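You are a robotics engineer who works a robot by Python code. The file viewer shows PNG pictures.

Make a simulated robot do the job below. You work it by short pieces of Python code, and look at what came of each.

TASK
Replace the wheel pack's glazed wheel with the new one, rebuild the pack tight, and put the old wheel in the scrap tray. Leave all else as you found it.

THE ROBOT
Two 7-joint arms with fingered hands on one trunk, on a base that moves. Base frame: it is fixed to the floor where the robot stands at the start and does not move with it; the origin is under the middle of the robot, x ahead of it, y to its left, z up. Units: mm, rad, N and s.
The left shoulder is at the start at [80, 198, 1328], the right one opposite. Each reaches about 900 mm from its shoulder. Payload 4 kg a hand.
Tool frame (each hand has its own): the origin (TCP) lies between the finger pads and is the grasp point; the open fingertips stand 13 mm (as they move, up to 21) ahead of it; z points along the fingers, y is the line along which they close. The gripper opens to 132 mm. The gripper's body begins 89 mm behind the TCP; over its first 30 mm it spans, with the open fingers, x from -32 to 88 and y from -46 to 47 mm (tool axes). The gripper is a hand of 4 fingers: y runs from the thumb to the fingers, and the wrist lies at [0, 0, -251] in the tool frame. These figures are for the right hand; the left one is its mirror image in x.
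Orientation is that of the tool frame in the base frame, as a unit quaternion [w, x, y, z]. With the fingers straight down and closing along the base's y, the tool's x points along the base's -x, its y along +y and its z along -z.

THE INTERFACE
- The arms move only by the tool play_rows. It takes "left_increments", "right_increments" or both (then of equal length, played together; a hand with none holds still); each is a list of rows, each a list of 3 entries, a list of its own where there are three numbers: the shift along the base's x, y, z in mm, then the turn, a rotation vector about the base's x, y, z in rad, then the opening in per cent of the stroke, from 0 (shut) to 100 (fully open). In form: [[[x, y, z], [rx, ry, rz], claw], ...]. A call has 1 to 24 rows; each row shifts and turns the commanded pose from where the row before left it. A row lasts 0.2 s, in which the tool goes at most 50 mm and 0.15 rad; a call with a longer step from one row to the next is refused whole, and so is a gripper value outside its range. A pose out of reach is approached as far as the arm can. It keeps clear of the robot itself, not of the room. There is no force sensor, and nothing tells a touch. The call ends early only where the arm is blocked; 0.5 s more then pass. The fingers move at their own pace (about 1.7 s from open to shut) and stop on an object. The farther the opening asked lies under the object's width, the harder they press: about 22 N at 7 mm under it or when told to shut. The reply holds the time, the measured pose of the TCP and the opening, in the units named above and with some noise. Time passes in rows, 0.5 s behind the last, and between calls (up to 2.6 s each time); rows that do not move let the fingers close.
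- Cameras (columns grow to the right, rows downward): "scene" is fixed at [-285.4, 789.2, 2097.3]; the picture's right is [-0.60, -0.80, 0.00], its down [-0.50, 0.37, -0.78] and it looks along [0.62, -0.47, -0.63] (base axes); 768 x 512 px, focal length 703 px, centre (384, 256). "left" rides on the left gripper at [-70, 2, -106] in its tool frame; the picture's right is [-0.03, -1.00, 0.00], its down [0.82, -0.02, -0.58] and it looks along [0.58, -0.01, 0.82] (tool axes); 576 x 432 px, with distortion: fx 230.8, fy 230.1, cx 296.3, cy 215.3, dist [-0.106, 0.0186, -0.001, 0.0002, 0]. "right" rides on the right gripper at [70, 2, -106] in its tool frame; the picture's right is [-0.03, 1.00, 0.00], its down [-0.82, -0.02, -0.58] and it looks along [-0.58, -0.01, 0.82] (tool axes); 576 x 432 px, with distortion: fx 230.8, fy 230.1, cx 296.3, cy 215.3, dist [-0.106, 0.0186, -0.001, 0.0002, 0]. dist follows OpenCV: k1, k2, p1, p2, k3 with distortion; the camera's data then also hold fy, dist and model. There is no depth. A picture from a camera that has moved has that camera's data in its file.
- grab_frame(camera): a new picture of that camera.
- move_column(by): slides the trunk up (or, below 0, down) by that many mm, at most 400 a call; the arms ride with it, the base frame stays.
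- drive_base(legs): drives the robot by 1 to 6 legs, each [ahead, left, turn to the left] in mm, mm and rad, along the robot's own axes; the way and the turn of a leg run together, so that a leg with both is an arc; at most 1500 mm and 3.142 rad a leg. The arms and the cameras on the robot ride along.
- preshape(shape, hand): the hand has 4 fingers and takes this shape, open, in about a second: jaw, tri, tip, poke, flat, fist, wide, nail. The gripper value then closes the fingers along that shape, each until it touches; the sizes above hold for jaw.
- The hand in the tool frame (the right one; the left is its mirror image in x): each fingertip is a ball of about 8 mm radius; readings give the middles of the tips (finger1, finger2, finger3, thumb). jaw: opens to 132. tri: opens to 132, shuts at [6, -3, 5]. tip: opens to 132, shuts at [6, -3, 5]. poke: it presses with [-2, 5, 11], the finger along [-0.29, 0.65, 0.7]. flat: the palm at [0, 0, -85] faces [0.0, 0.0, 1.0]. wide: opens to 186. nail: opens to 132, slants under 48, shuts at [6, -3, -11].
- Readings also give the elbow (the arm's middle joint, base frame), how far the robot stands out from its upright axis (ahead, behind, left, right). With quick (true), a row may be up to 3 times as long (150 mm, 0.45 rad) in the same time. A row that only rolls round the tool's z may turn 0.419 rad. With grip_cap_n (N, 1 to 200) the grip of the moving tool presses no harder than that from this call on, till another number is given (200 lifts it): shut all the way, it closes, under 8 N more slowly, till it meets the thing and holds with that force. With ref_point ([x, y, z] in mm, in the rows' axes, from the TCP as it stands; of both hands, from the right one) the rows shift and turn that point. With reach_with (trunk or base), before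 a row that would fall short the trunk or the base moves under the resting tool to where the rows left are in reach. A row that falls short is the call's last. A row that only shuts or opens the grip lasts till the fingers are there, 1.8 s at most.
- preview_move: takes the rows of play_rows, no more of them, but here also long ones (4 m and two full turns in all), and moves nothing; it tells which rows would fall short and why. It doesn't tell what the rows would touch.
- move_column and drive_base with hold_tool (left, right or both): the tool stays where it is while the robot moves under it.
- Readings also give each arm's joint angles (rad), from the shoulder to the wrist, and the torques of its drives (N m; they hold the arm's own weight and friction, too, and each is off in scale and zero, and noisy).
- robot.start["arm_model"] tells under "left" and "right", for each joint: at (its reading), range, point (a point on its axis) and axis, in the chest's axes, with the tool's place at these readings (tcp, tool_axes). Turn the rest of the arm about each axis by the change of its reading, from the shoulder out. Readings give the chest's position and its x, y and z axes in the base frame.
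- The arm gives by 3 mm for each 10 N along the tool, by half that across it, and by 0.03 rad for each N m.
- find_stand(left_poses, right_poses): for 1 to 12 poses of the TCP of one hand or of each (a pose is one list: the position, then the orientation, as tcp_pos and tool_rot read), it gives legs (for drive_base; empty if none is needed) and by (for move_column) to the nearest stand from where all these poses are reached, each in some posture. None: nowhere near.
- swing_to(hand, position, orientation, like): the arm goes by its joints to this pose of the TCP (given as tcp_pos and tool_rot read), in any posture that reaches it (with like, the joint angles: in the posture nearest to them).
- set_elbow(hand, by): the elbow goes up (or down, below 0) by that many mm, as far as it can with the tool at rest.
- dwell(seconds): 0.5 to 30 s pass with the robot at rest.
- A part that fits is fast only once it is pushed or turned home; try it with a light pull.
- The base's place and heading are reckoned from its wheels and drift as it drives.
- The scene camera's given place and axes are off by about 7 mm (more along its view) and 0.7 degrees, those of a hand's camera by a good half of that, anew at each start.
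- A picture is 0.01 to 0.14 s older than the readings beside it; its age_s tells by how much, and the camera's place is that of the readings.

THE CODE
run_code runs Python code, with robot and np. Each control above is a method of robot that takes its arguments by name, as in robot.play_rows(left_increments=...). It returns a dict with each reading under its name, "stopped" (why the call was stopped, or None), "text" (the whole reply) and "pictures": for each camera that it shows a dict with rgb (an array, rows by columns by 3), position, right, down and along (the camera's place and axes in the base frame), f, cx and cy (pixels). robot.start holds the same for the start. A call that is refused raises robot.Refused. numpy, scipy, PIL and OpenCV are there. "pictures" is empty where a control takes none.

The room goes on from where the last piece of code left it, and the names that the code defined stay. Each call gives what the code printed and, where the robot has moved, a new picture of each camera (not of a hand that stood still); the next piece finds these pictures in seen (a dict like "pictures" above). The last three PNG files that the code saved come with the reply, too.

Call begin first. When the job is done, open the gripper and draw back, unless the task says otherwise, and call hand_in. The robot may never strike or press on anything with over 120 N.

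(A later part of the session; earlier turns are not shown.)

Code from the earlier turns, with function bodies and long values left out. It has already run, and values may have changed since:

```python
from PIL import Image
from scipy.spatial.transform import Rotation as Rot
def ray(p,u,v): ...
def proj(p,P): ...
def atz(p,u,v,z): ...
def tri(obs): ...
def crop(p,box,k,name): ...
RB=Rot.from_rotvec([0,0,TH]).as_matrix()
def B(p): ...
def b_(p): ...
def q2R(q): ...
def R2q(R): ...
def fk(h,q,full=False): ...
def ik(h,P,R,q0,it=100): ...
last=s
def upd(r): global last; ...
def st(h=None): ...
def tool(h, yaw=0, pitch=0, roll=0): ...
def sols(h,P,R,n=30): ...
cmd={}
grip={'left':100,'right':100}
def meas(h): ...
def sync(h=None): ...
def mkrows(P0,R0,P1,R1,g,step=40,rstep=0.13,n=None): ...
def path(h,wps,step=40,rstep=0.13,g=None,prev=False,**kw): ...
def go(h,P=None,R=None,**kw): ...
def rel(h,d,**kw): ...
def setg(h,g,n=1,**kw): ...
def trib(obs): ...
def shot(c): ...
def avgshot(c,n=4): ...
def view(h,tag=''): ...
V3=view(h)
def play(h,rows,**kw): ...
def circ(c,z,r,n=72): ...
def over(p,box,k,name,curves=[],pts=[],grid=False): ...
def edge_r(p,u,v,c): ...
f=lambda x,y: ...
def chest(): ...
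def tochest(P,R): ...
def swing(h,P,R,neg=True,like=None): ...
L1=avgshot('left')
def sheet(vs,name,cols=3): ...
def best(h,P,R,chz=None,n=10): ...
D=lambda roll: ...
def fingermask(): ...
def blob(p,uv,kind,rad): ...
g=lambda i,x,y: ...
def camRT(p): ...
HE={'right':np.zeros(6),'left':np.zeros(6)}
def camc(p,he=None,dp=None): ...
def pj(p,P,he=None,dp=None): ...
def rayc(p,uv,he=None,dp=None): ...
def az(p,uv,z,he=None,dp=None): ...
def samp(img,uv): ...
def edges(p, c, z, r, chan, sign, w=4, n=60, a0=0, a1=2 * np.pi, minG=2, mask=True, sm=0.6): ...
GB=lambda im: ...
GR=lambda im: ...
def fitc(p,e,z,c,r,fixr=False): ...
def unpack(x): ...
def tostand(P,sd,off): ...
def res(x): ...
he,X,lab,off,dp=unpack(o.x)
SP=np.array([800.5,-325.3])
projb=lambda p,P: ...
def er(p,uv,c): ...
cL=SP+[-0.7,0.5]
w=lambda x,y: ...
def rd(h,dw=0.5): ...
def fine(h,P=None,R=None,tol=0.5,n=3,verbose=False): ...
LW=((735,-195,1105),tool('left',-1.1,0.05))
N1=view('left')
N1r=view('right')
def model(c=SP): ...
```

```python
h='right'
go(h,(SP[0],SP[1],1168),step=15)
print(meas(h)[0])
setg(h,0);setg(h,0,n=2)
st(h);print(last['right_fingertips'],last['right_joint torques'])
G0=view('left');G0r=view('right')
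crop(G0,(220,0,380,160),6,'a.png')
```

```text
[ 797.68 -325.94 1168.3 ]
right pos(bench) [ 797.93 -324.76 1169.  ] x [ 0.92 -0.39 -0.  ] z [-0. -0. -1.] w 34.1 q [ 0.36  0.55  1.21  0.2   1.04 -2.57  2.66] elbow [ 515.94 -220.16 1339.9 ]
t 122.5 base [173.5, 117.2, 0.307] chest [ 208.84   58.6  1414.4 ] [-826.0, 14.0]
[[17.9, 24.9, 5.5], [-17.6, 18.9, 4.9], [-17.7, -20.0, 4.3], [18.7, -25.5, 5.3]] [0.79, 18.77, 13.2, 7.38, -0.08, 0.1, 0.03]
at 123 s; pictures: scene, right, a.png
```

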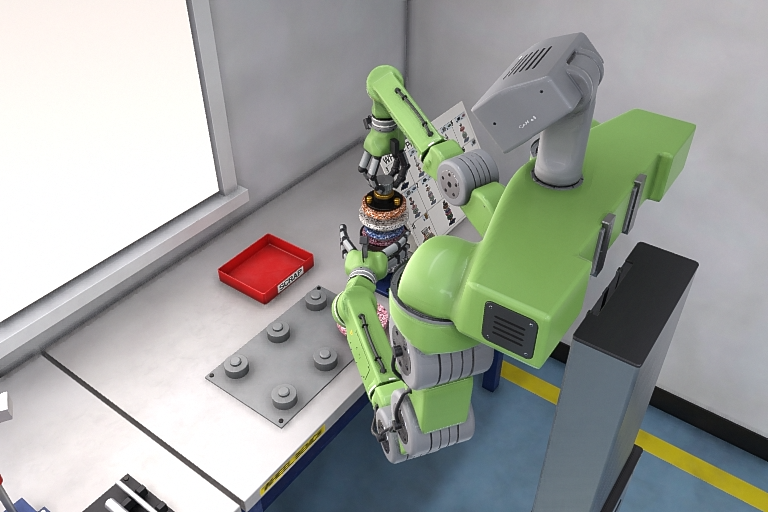

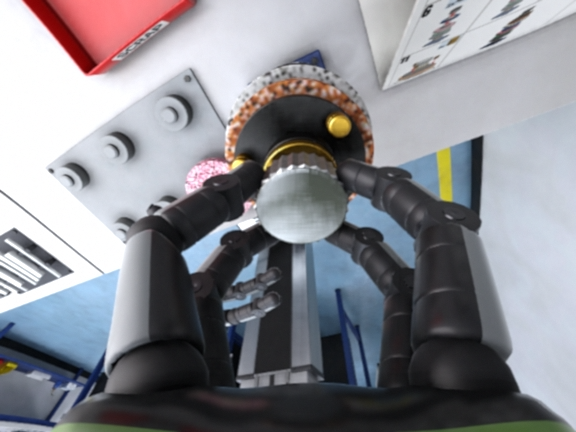

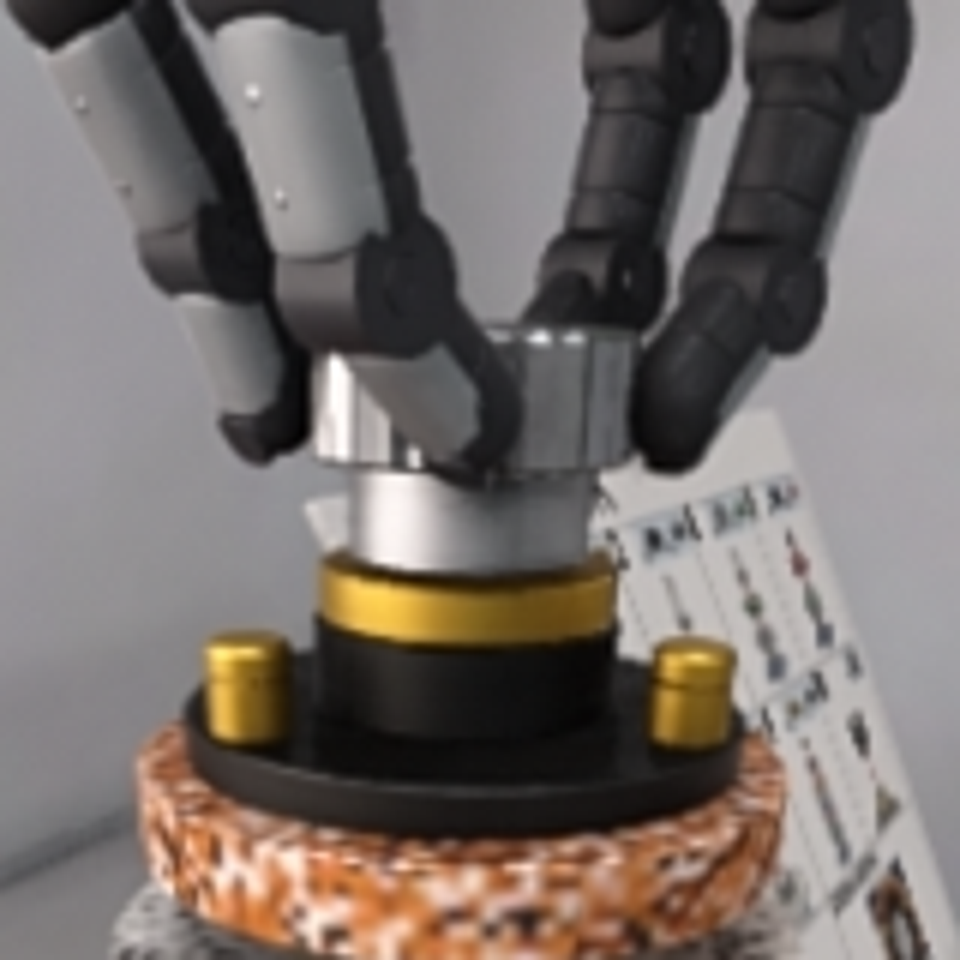

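```python
def nudge(h,d,rv=(0,0,0)):
    # shift the real command without changing the nominal one
    play(h,[[B(d).tolist(),B(rv).tolist(),float(grip[h])],[[0,0,0],[0,0,0],float(grip[h])]])
def tipc(h):
    T=np.array(last[h+'_fingertips'])
    A=np.c_[2*T[:,0],2*T[:,1],np.ones(4)];x=np.linalg.lstsq(A,(T[:,:2]**2).sum(1),rcond=None)[0]
    P,R=meas(h)
    return 'centre in tool %s R %.1f -> bench %s'%(x[:2],np.sqrt(x[2]+x[0]**2+x[1]**2),(P+R@np.r_[x[:2],0]))
print(tipc(h))
setg(h,42)
nudge(h,[2.8,-0.8,0]);print(meas(h)[0])
setg(h,0);setg(h,0,n=2);print(tipc(h),meas(h)[0])
roll=0.4
for i in range(3):
    roll-=0.2
    go(h,None,D(roll),rstep=0.1)
    P,R=meas(h);print(P,'lag',Rot.from_matrix(cmd[h][1]@R.T).as_rotvec(),last['right_joint torques'],last['right_fingertips'])
G1=view('left')
crop(G1,(220,0,380,160),6,'a.png')
```

```text
centre in tool [ 3.9  -0.56] R 29.0 -> bench [ 801.74 -325.75 1168.99]
[ 801.83 -326.36 1170.  ]
centre in tool [-0.09 -0.12] R 29.3 -> bench [ 801.66 -325.97 1169.6 ] [ 801.7  -326.11 1169.6 ]
[ 800.21 -326.18 1168.7 ] lag [ 0.   -0.    0.01] [1.19, 17.5, 11.82, 5.67, -0.06, -0.4, -0.4] [[17.7, 22.9, 4.9], [-17.1, 21.0, 3.9], [-18.3, -22.8, 5.4], [20.4, -21.9, 4.3]]
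[ 800.47 -326.37 1168.8 ] lag [0.01 0.   0.01] [1.33, 18.28, 12.43, 6.08, -0.1, -0.23, -0.23] [[17.7, 22.9, 4.9], [-18.1, 22.2, 4.1], [-18.3, -22.8, 5.4], [19.6, -22.8, 4.4]]
[ 800.66 -326.42 1169.2 ] lag [-0. -0.  0.] [0.01, 19.14, 13.68, 7.08, 0.38, 0.37, -0.09] [[17.7, 22.9, 4.9], [-18.1, 22.5, 4.7], [-18.3, -22.8, 5.4], [19.1, -22.7, 4.6]]
at 130 s; pictures: scene, right, a.png
```

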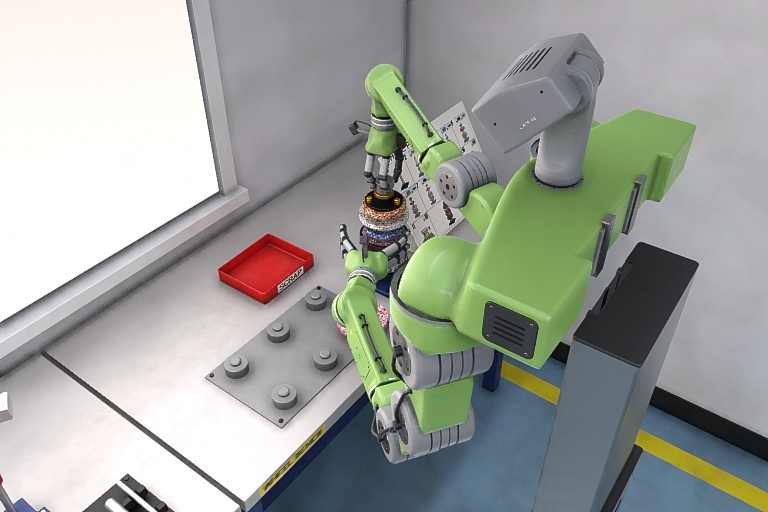

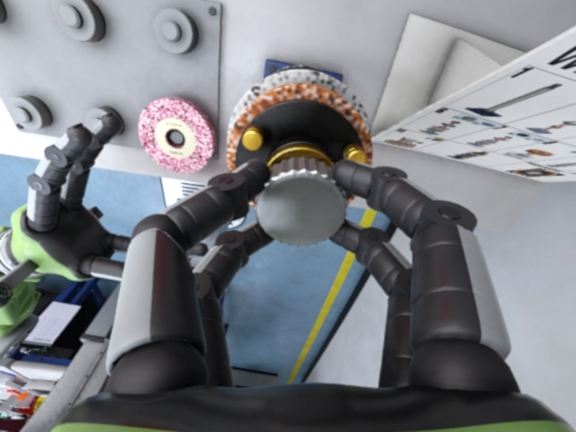

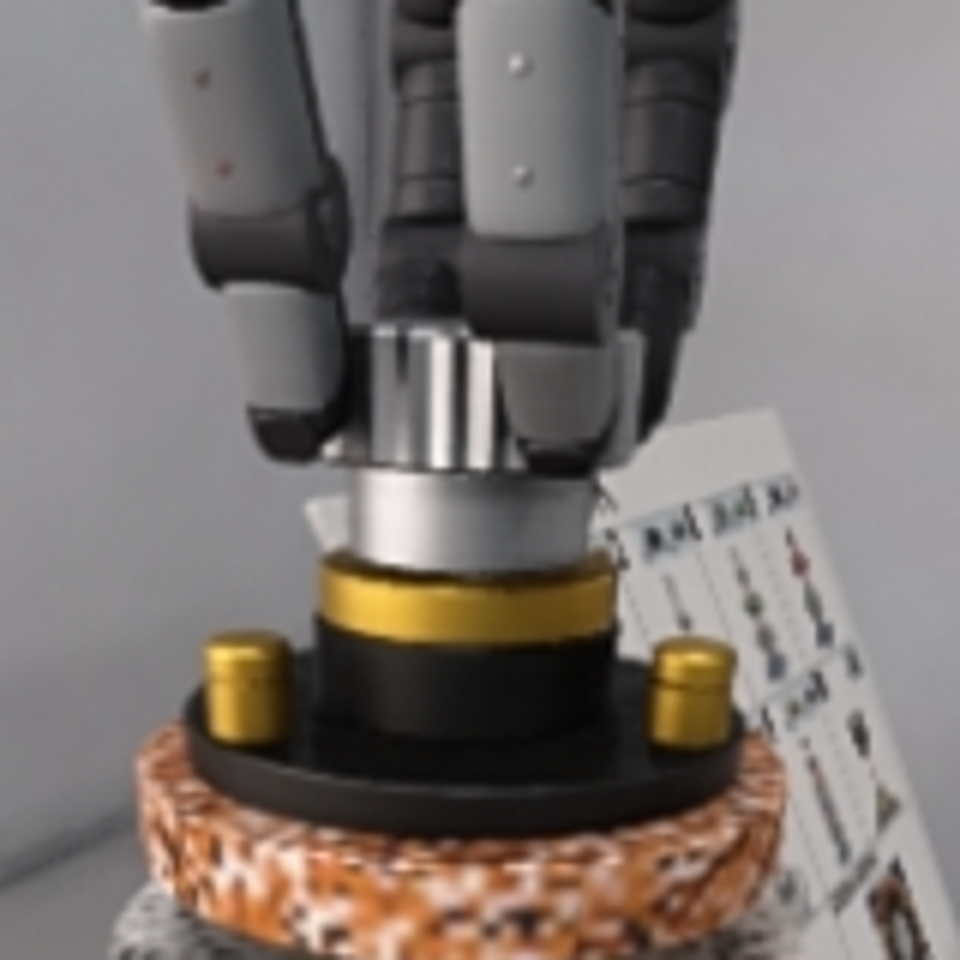

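```python
SP=np.array([801.0,-325.8])
strip=[G1];turned=0.6
z=cmd[h][0][2]
for i in range(4):
    roll-=1.2;turned+=1.2;z+=0.5
    go(h,np.r_[cmd[h][0][:2],z],D(roll),rstep=0.14)
    P,R=meas(h);print(roll,P,'lag',Rot.from_matrix(cmd[h][1]@R.T).as_rotvec(),last['right_joint torques'],last['right_joint angles'][6],tipc(h))
    strip.append(view('left'))
def tiles(vs,box,k,name,cols=3):
    ims=[Image.fromarray(v['rgb']).crop(box) for v in vs];W,H=int(ims[0].width*k),int(ims[0].height*k)
    im=Image.new('RGB',(W*min(cols,len(vs)),H*((len(vs)+cols-1)//cols)))
    for i,a in enumerate(ims): im.paste(a.resize((W,H),Image.BICUBIC),((i%cols)*W,(i//cols)*H))
    im.save(name)
tiles([N1]+strip,(255,30,345,130),6,'a.png')
```

```text
-1.4 [ 800.62 -325.89 1169.1 ] lag [0. 0. 0.] [0.02, 19.02, 13.05, 7.12, 0.41, 0.44, 0.0] 0.951 centre in tool [0.72 0.23] R 28.7 -> bench [ 800.97 -325.22 1169.1 ]
-2.5999999999999996 [ 802.54 -325.74 1170.4 ] lag [-0.  0. -0.] [1.38, 20.19, 13.71, 7.02, 0.01, -0.27, -0.07] -0.257 centre in tool [0.72 0.23] R 28.7 -> bench [ 802.05 -325.17 1170.4 ]
-3.8 [ 802.47 -325.3  1170.9 ] lag [-0.01 -0.01 -0.  ] [2.69, 20.43, 14.63, 7.65, -0.83, -0.78, -0.04] -1.433 centre in tool [0.06 0.38] R 28.6 -> bench [ 802.18 -325.04 1170.9 ]
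-5.0 [ 802.25 -325.65 1171.5 ] lag [-0.   -0.01  0.  ] [2.21, 21.47, 15.56, 7.76, -0.45, -0.58, -0.03] -2.567 centre in tool [ 0.54 -0.  ] R 28.9 -> bench [ 802.41 -326.18 1171.5 ]
at 139 s; pictures: scene, right, a.png
```

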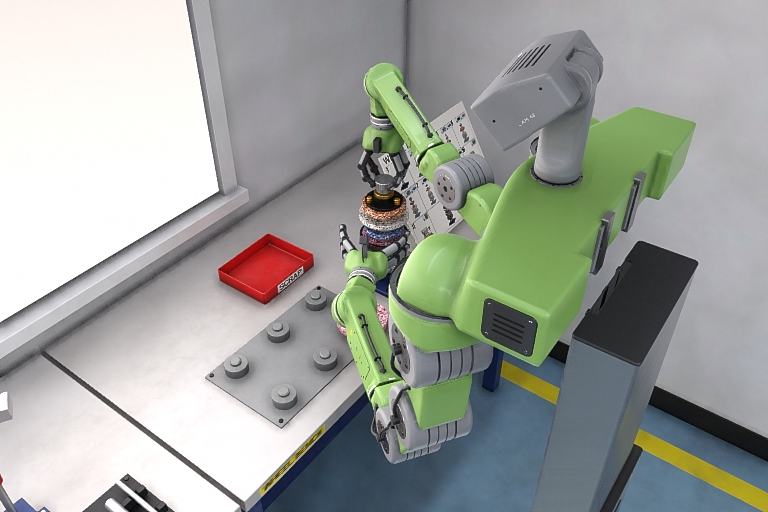

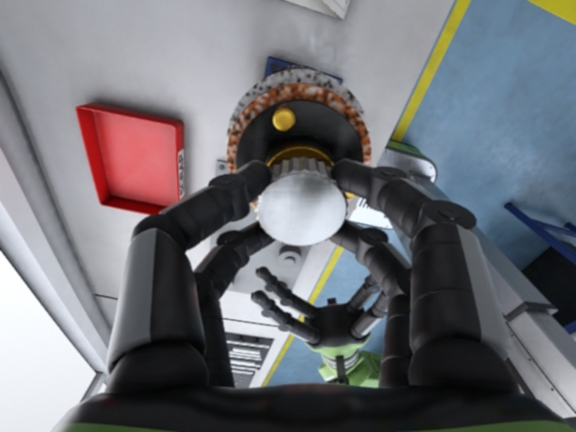

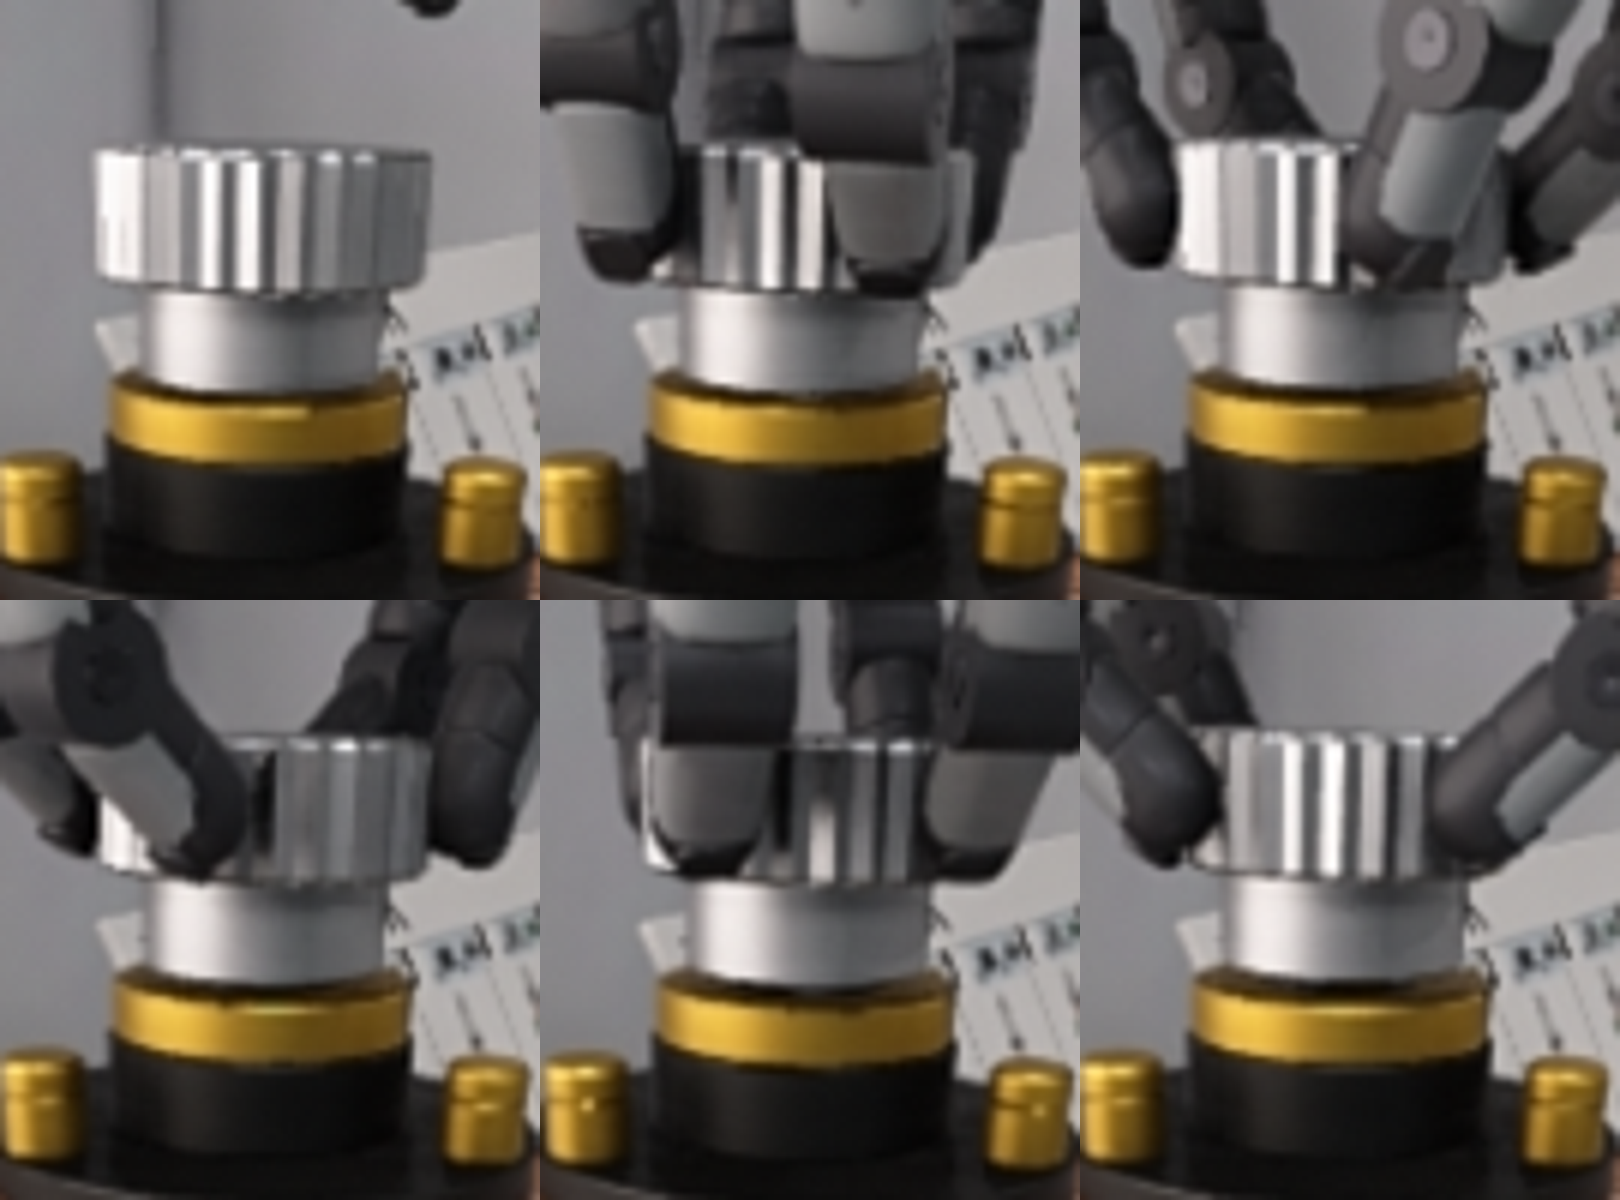

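```python
def nuttop(v):
    # row of the knurl's top highlight, from the left camera
    im=v['rgb'].astype(float).mean(2)
    return im
strip=[strip[-1]]
rel(h,[0,0,3]);print('pull',meas(h)[0],last['right_joint torques']);strip.append(view('left'))
rel(h,[0,0,-3])
def regrip(to):
    global roll
    setg(h,45)
    d=to-roll;n=int(np.ceil(abs(d)/0.35))
    play(h,[[[0,0,0],[0,0,-d/n],45.]]*n);roll=to;cmd[h]=(cmd[h][0],D(roll))
    Pm=meas(h)[0];e=np.r_[SP,cmd[h][0][2]]-Pm
    if np.linalg.norm(e[:2])>1.5: nudge(h,np.r_[e[:2]*0.8,0])
    print('regrip at',meas(h)[0]);strip.append(view('left'))
    setg(h,0);setg(h,0,n=2);print(tipc(h))
def turn(d,pitch=3.0,rs=0.2):
    global roll,turned
    n=int(np.ceil(abs(d)/rs));dz=-d/(2*np.pi)*pitch
    play(h,[[[0,0,dz/n],[0,0,-d/n],float(grip[h])]]*n);roll+=d;turned-=d
    cmd[h]=(cmd[h][0]+[0,0,dz],D(roll))
    P,R=meas(h);print('turned %.2f'%turned,P,'lag',Rot.from_matrix(cmd[h][1]@R.T).as_rotvec()*1000,last['right_joint torques'])
regrip(0.4)
turn(-2.7);strip.append(view('left'));turn(-2.7);strip.append(view('left'))
rel(h,[0,0,3]);print('pull',meas(h)[0],last['right_joint torques']);strip.append(view('left'))
tiles(strip,(255,30,345,130),6,'a.png')
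```

```text
pull [ 802.25 -325.65 1171.7 ] [1.79, 24.58, 17.81, 9.73, -0.51, -0.37, -0.1]
regrip at [ 799.83 -326.07 1173.4 ]
centre in tool [ 0.88 -0.66] R 29.4 -> bench [ 800.92 -326.44 1171.1 ]
turned 8.10 [ 802.92 -326.9  1172.1 ] lag [-9.04  8.14  1.04] [1.76, 16.29, 12.83, 5.77, -0.24, -1.3, -0.1]
turned 10.80 [ 799.85 -324.61 1175.4 ] lag [-1.45 -9.9  -3.74] [2.33, 20.01, 13.96, 7.06, -0.94, -0.94, 0.0]
pull [ 799.76 -324.58 1175.6 ] [2.84, 22.16, 16.02, 8.72, -0.86, -0.87, -0.13]
at 157 s; pictures: scene, a.png
```

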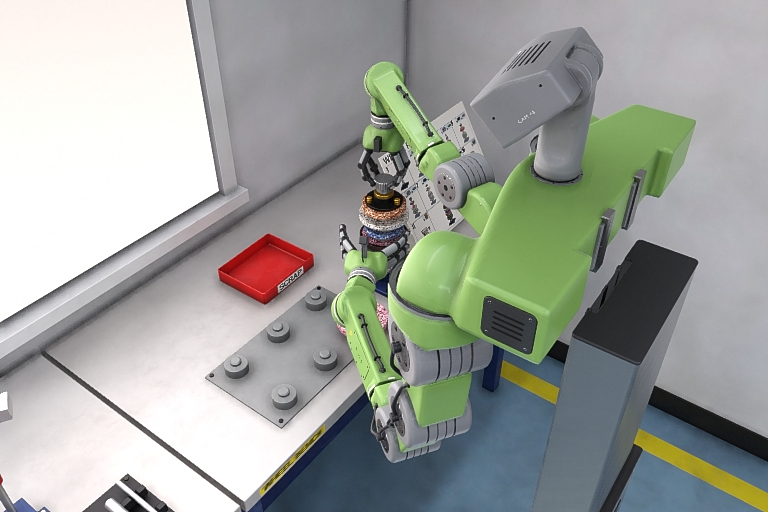

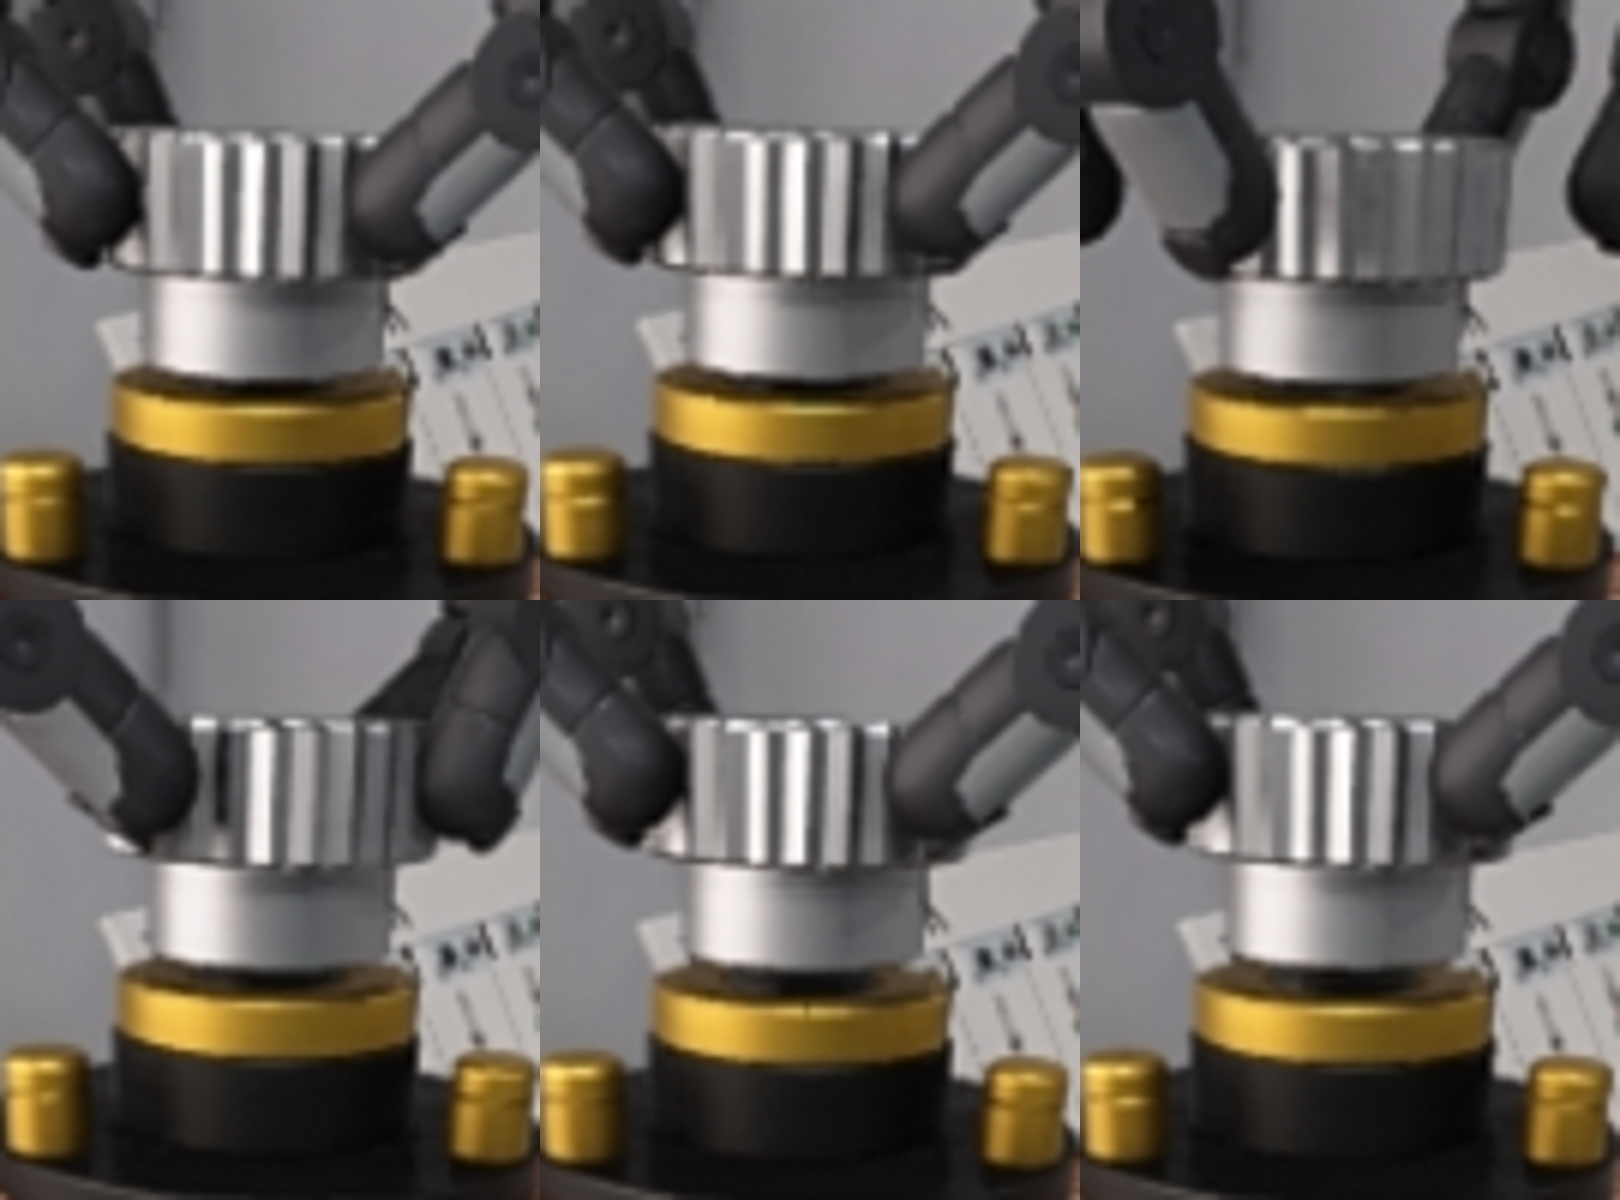

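```python
rel(h,[0,0,-3])
strip=[]
free=False
for k in range(2):
    regrip(0.4)
    turn(-2.7);turn(-2.7);strip.append(view('left'))
    z0=meas(h)[0][2];rel(h,[0,0,3]);z1=meas(h)[0][2];print('pull',z1-z0,last['right_joint torques']);strip.append(view('left'))
    if z1-z0>1.8: free=True;break
    rel(h,[0,0,-3])
print(free)
tiles(strip,(255,20,345,120),6,'a.png')
```

```text
regrip at [ 800.61 -323.48 1176.5 ]
centre in tool [1.11 1.52] R 29.7 -> bench [ 801.2  -325.15 1176.01]
turned 13.50 [ 801.36 -327.58 1176.3 ] lag [-1.08 -1.69 -2.81] [-1.81, 19.32, 13.58, 7.5, 0.86, 0.91, -0.12]
turned 16.20 [ 802.44 -324.35 1176.8 ] lag [-4.27 -7.06 -1.03] [1.43, 19.85, 13.63, 6.86, -0.32, -0.4, -0.07]
pull 0.20000000000004547 [0.97, 23.47, 16.88, 9.29, -0.26, -0.12, 0.02]
regrip at [ 801.06 -325.81 1178.  ]
centre in tool [0.41 0.73] R 29.2 -> bench [ 802.04 -326.81 1178.1 ]
turned 18.90 [ 801.17 -326.47 1178.1 ] lag [-1.69  1.08  1.04] [-1.64, 20.35, 14.07, 7.7, 0.92, 0.94, -0.04]
turned 21.60 [ 801.85 -324.9  1180.  ] lag [ -2.86 -11.3   -1.98] [-0.93, 19.37, 13.91, 7.19, 0.55, 0.49, 0.0]
pull 0.2999999999999545 [-0.66, 22.73, 16.65, 9.42, 0.52, 0.47, -0.05]
False
at 189 s; pictures: scene, right, a.png
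```

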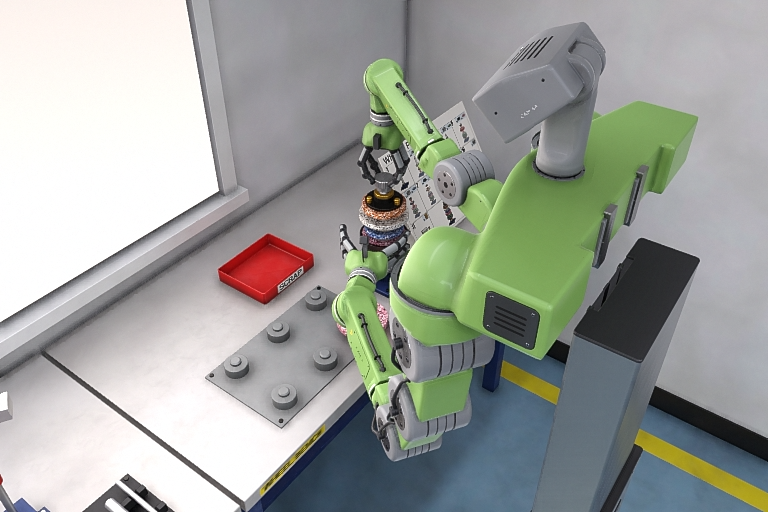

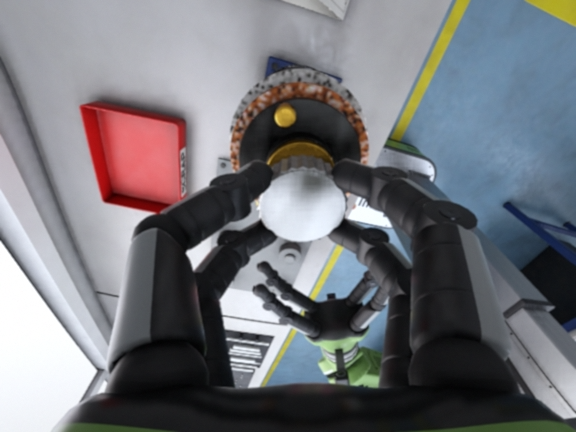

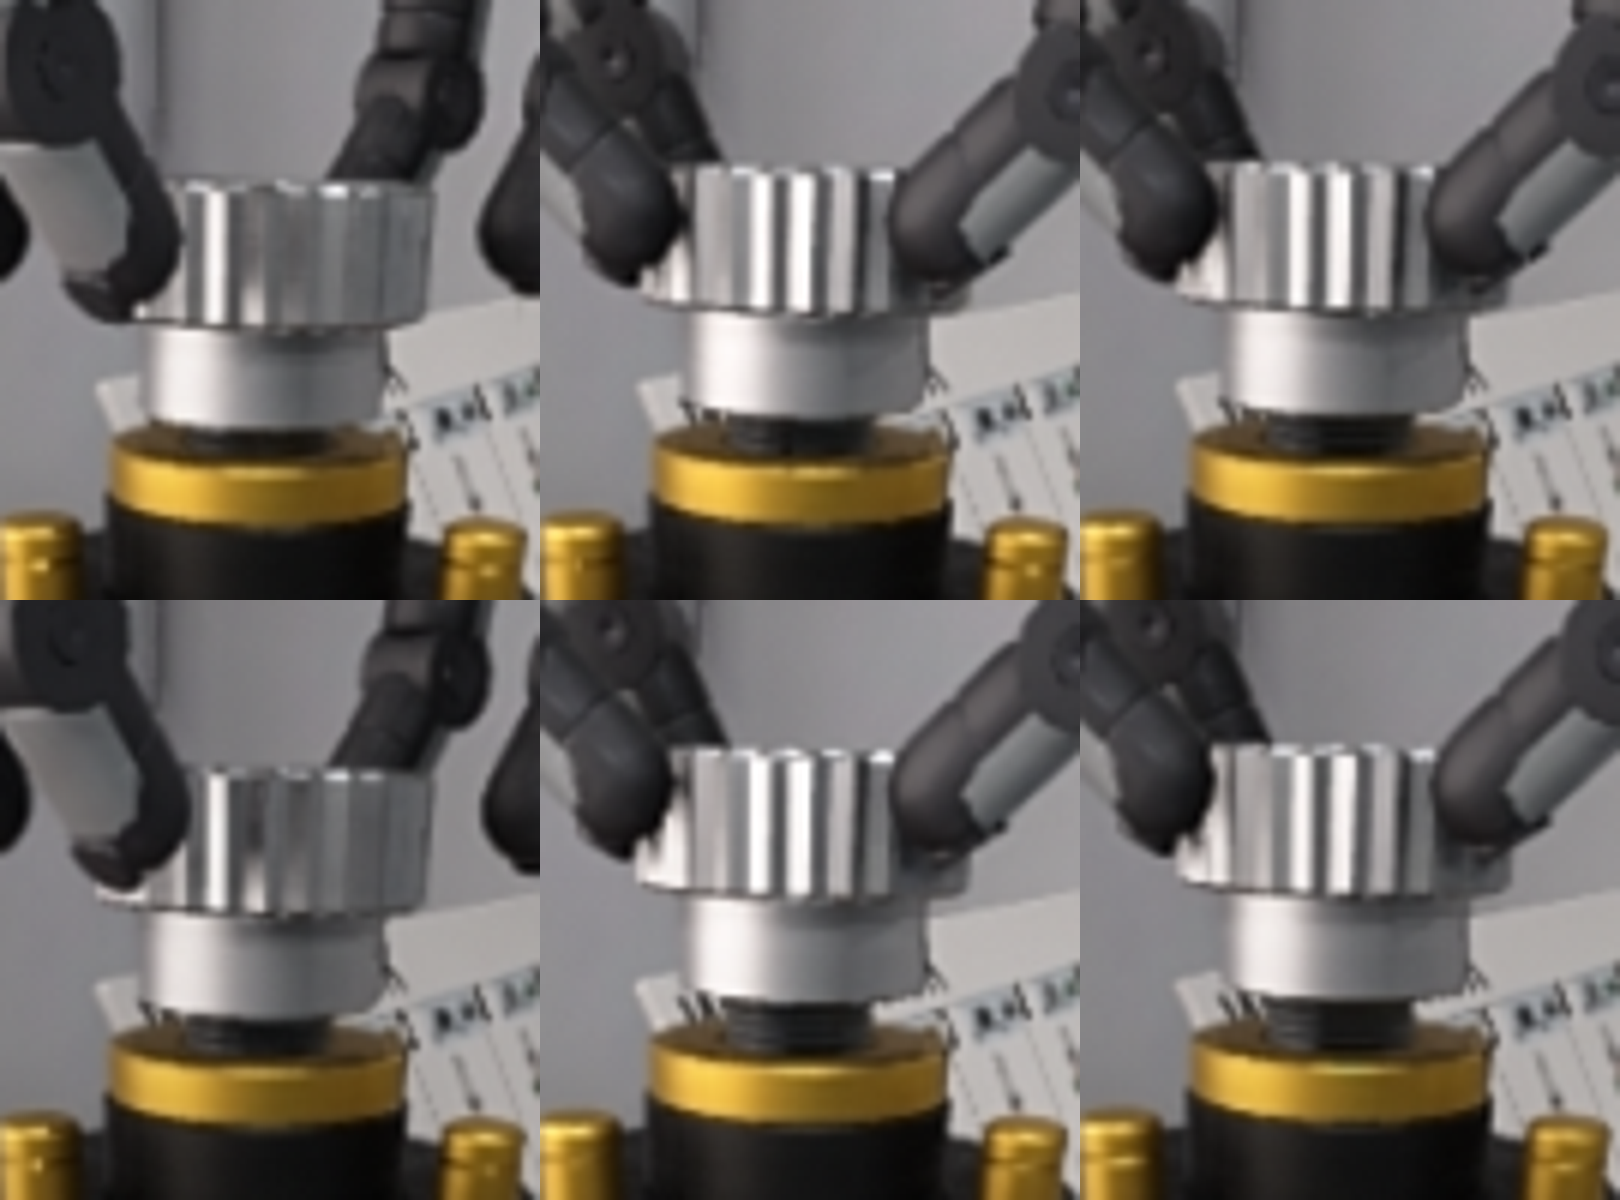

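```python
setg(h,45);rel(h,[0,0,-2])
strip=[]
for k in range(2):
    regrip(0.4)
    turn(-2.7,2.5);turn(-2.7,2.5);strip.append(view('left'))
    z0=meas(h)[0][2];rel(h,[0,0,3]);z1=meas(h)[0][2];print('pull',z1-z0,last['right_joint torques']);strip.append(view('left'))
    if z1-z0>1.8: free=True;break
    rel(h,[0,0,-3])
print(free)
tiles(strip,(255,20,345,120),6,'a.png')
```

```text
regrip at [ 801.14 -325.53 1180.6 ]
centre in tool [-0.42  0.96] R 28.8 -> bench [ 800.06 -325.94 1180.01]
turned 24.30 [ 800.78 -327.4  1179.6 ] lag [-3.37  2.15  5.44] [1.6, 19.03, 13.46, 7.37, -0.25, -0.34, -0.01]
turned 27.00 [ 801.74 -326.33 1180.7 ] lag [-7.09 -7.05  0.73] [1.56, 19.21, 13.11, 6.23, -0.37, -0.39, 0.07]
pull 3.5 [0.23, 19.1, 12.83, 6.38, -0.08, 0.08, -0.01]
True
at 206 s; pictures: scene, right, a.png
```

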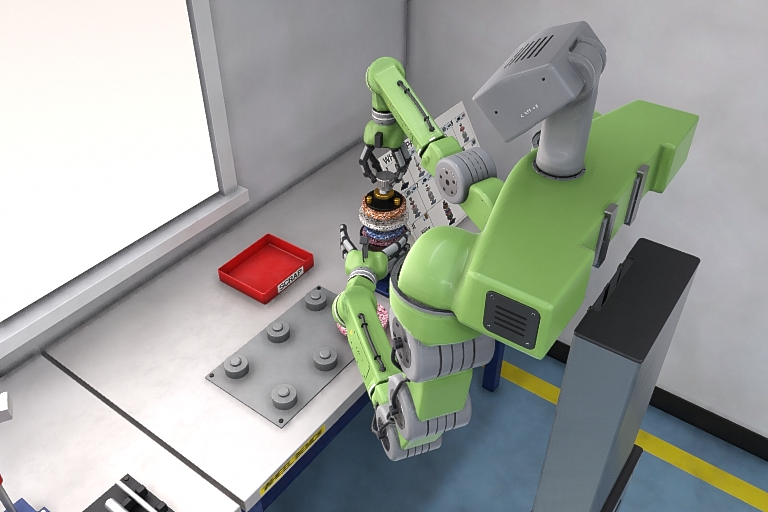

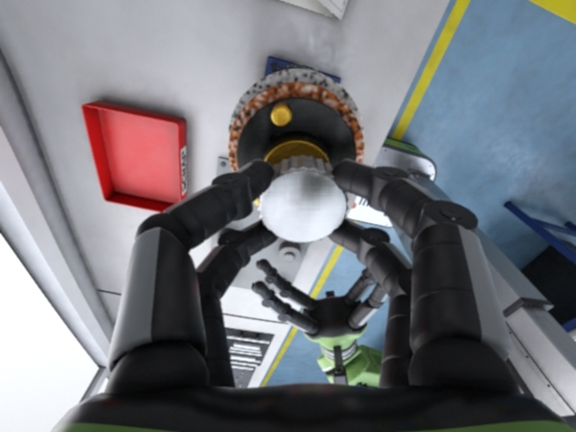

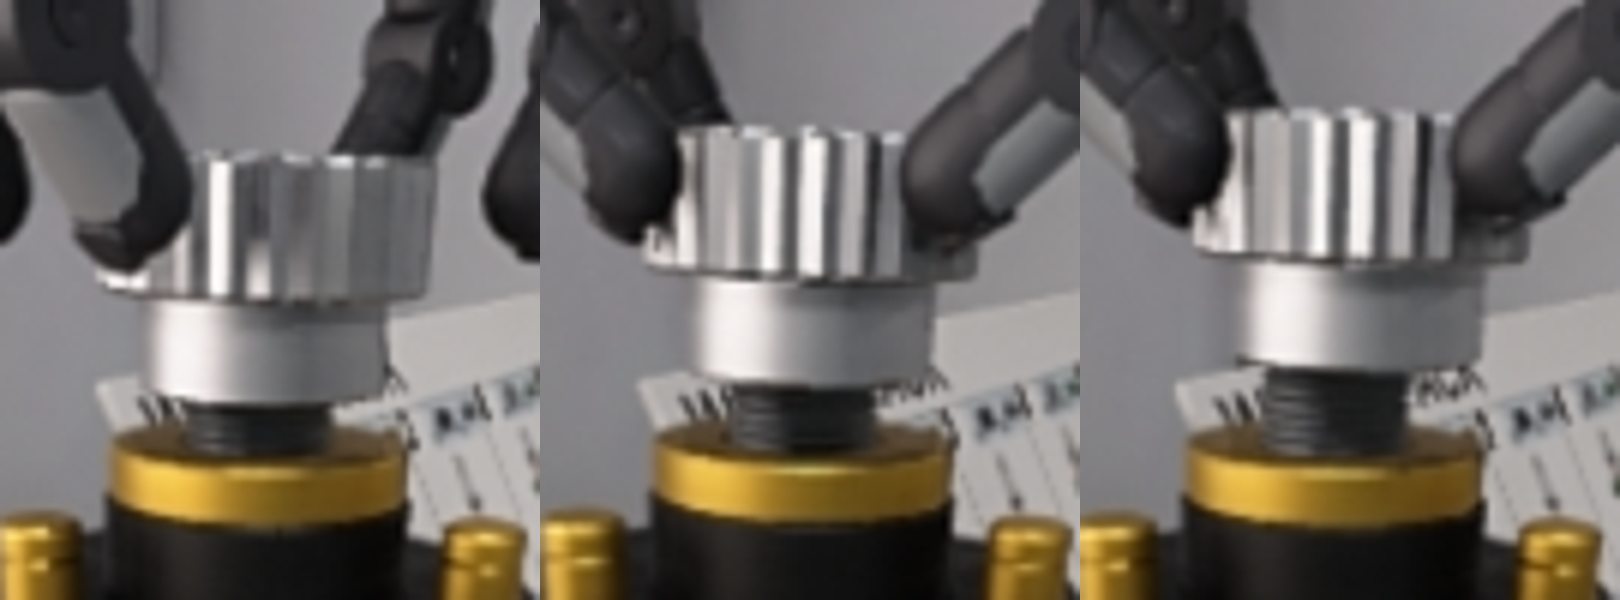

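```python
rel(h,[0,0,10],step=4);A=view('left');print(meas(h)[0])
rel(h,[0,0,18],step=8);A2_=view('left');print(meas(h)[0],tipc(h));Ar=view('right')
tiles([A,A2_],(245,0,355,130),7,'a.png')
```

```text
[ 799.47 -326.9  1196.  ]
[ 801.5  -328.14 1216.1 ] centre in tool [0.21 0.76] R 28.8 -> bench [ 800.83 -328.56 1216.1 ]
at 208 s; pictures: scene, right, a.png
```

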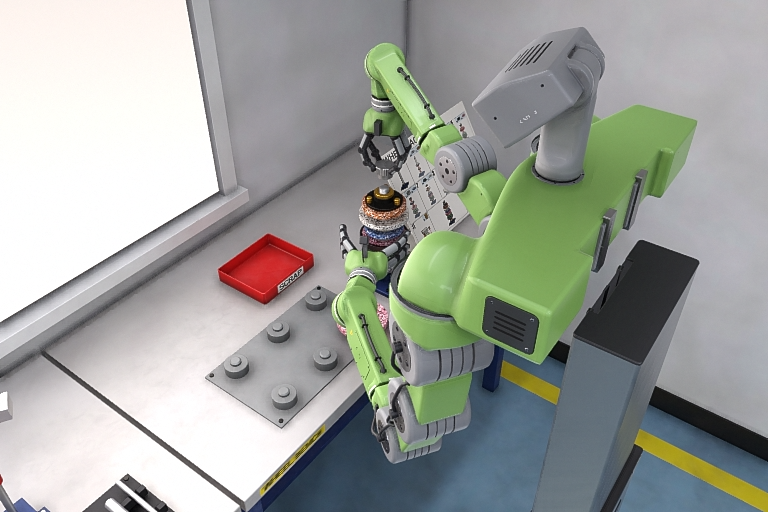

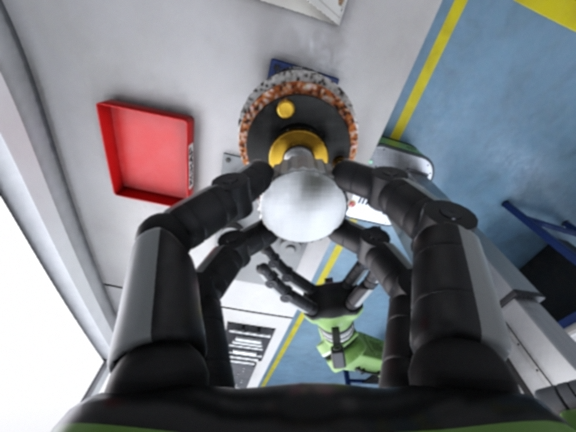

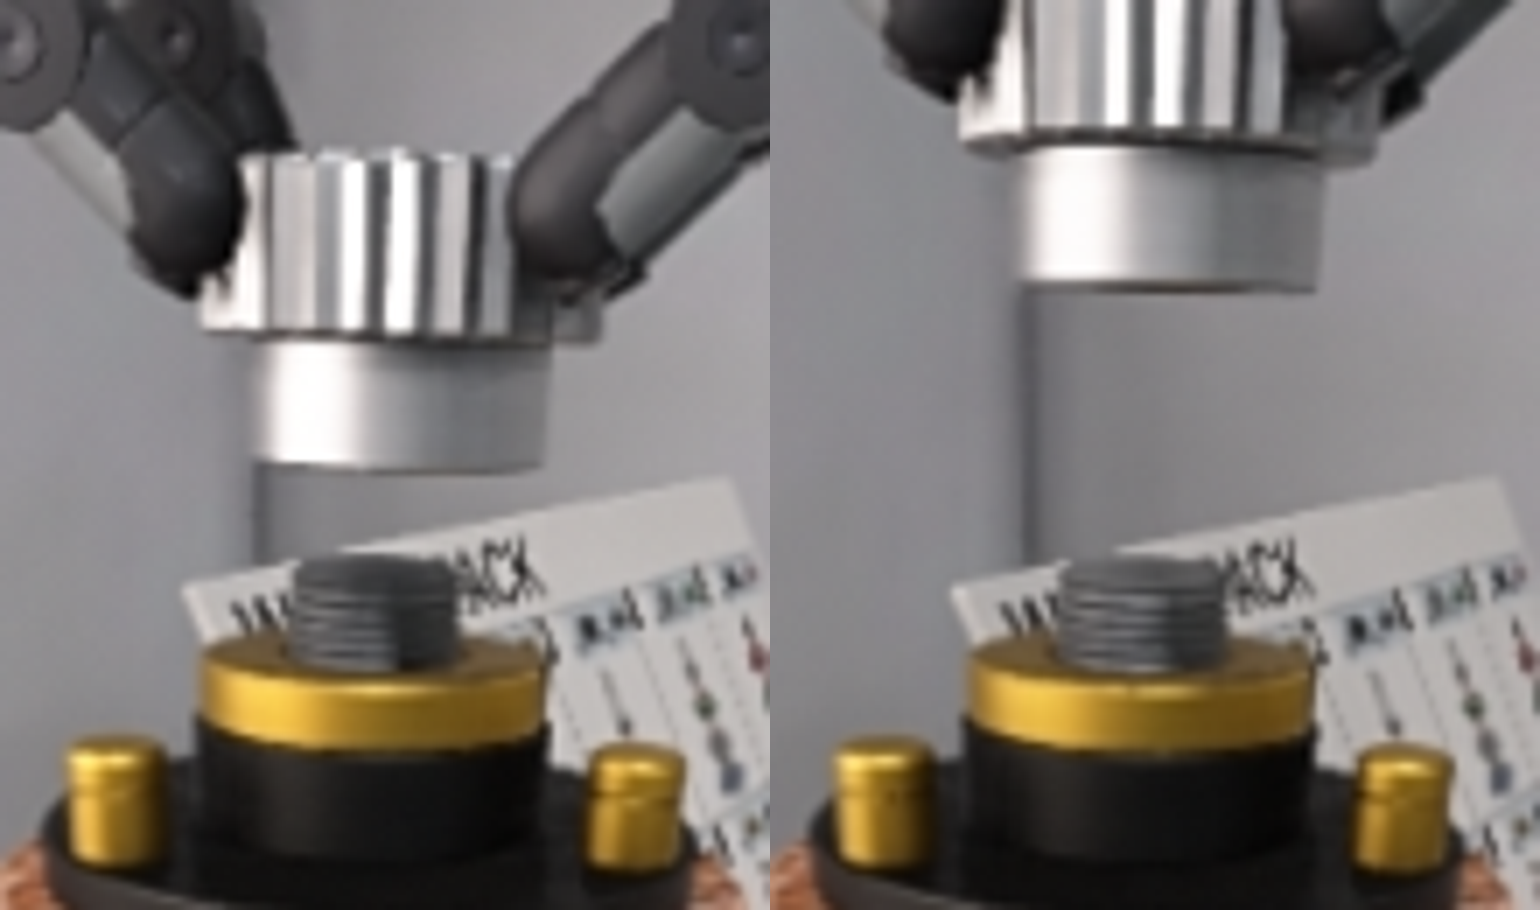

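```python
NUT=np.array([700,-420.])
wp=[((770,-370,1212),D(-4.2)),((NUT[0]+10,NUT[1]-20,1170),D(-np.pi)),((NUT[0],NUT[1]-10,1050),None),((NUT[0],NUT[1],910),None)]
r=path(h,wp,prev=True)
if 'every row' in r['text']:
    path(h,wp,step=25)
    st(h);print(last['right_joint torques'])
```

```text
every row is in reach
right fingertips at the last pose, as now bent (base frame): [[769.0, -183.0, 911.0], [803.0, -173.0, 911.0], [816.0, -216.0, 911.0], [780.0, -226.0, 910.0]]
right pos(bench) [ 696.62 -422.29  914.  ] x [-1.  0.  0.] z [-0.    0.01 -1.  ] w 29.9 q [ 0.62  0.18  0.84  0.56  0.64 -1.93 -1.55] elbow [ 445.2  -249.52 1201.7 ]
t 214.9 base [173.5, 117.2, 0.307] chest [ 207.83   57.33 1421.7 ] [-831.0, 9.0]
[1.07, 15.39, 13.55, 7.23, 0.05, -0.13, -0.07]
at 215 s; pictures: scene, right
```

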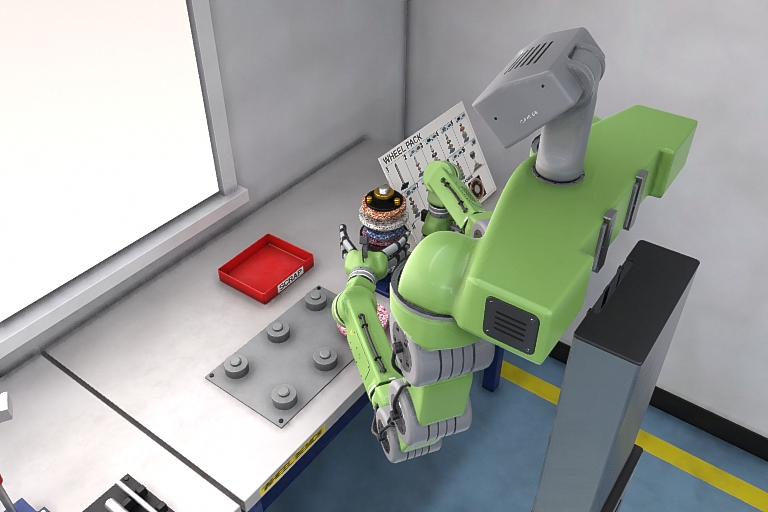

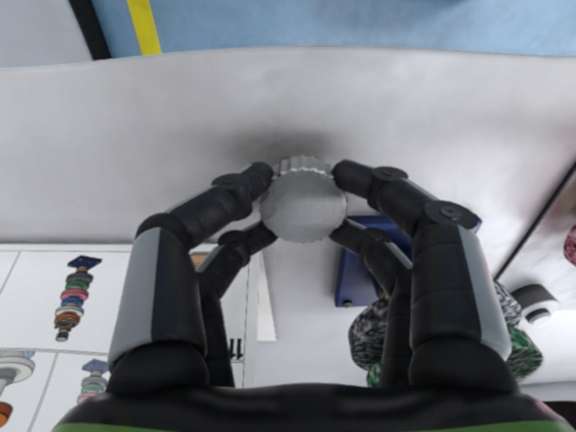

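```python
def wrench(h,tau0):
    # rough contact force on the tool (bench axes) from the change in joint torques
    q=last[h+'_joint angles'];p,R,pts,axs=fk(h,q,True);c,A=chest()
    J=np.array([np.cross(a,p-c_)/1000 for a,c_ in zip(axs,pts)])
    dt=np.array(last[h+'_joint torques'])-tau0
    W=np.array([1,1,1,1.5,4,4,4.])
    F=-np.linalg.lstsq(J*W[:,None],dt*W,rcond=None)[0]
    return RB.T@A@F
def tq(h): return np.array(last[h+'_joint torques'])
def down(h,zmin,step=1.5,thr=5,tau0=None,verbose=True):
    rel(h,[0,0,-step]);tau0=tq(h) if tau0 is None else tau0
    while cmd[h][0][2]-step>=zmin-1e-6:
        rel(h,[0,0,-step]);F=wrench(h,tau0);P=meas(h)[0]
        if verbose: print('cmd z %.1f'%cmd[h][0][2],P,'F',F)
        if F[2]>thr: return True
    return False
fine(h,tol=1.2,n=1);print(meas(h)[0])
go(h,(NUT[0],NUT[1],897),step=8)
print(down(h,880))
```

```text
[ 701.11 -419.89  911.1 ]
cmd z 894.0 [ 702.6  -420.13  893.8 ] F [ 0.19 -0.14 -0.28]
cmd z 892.5 [ 702.23 -419.28  893.  ] F [-0.4   0.97  0.68]
cmd z 891.0 [ 702.37 -418.81  892.6 ] F [-0.37  0.34  2.93]
cmd z 889.5 [ 704.83 -419.66  892.  ] F [ 0.26 -1.23  4.87]
cmd z 888.0 [ 704.93 -419.68  891.8 ] F [ 0.81 -0.65  7.07]
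True
at 221 s; pictures: scene, right
```

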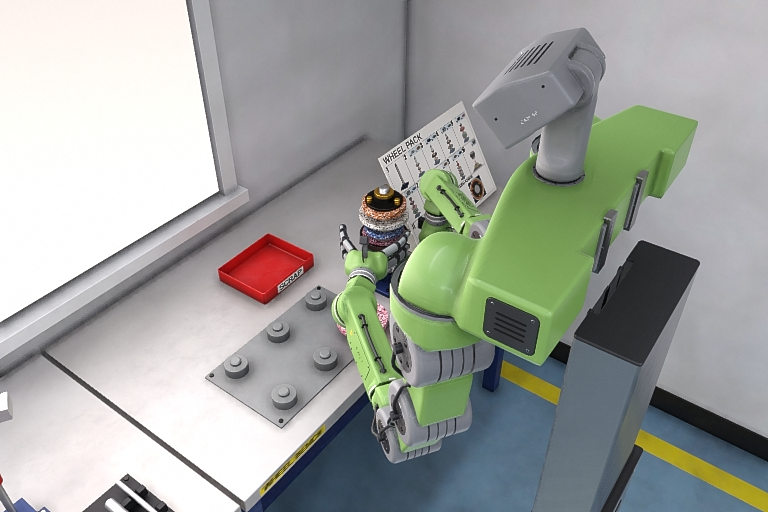

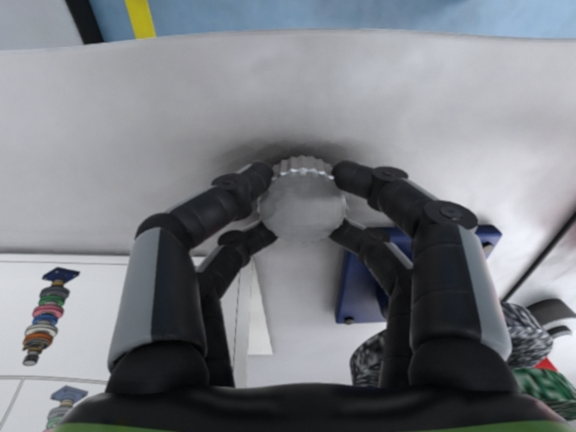

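```python
rel(h,[0,0,3.5]);print(meas(h)[0])
setg(h,55)
rel(h,[0,0,45],step=15)
NV=view(h)
wp=[((NUT[0],NUT[1]-15,1060),None),((NUT[0]+15,NUT[1]-30,1170),None),((770,-400,1205),None),((SP[0],SP[1],1205),None)]
r=path(h,wp,prev=True)
path(h,wp,step=35)
setg(h,100);fine(h,tol=1.2,n=1)
TV=view(h);st(h)
over(TV,(210,60,390,240),5,'a.png',curves=[circ(SP,1153,11),circ(SP,1141,23.5),circ(SP,1111,55)])
crop(NV,(210,90,390,270),4,'b.png')
```

```text
[ 702.93 -419.39  892.3 ]
every row is in reach
right fingertips at the last pose, as now bent (base frame): [[835.0, -41.0, 1200.0], [869.0, -31.0, 1200.0], [895.0, -115.0, 1200.0], [860.0, -125.0, 1200.0]]
right pos(bench) [ 799.23 -324.95 1203.8 ] x [-1.  0. -0.] z [ 0.  0. -1.] w 132.1 q [ 0.36  0.62  1.23  0.15  1.11 -2.65 -0.81] elbow [ 517.77 -224.47 1366.7 ]
t 229.2 base [173.5, 117.2, 0.307] chest [ 209.29   58.36 1418.9 ] [-831.0, 9.0]
at 229 s; pictures: scene, right, a.png, b.png
```

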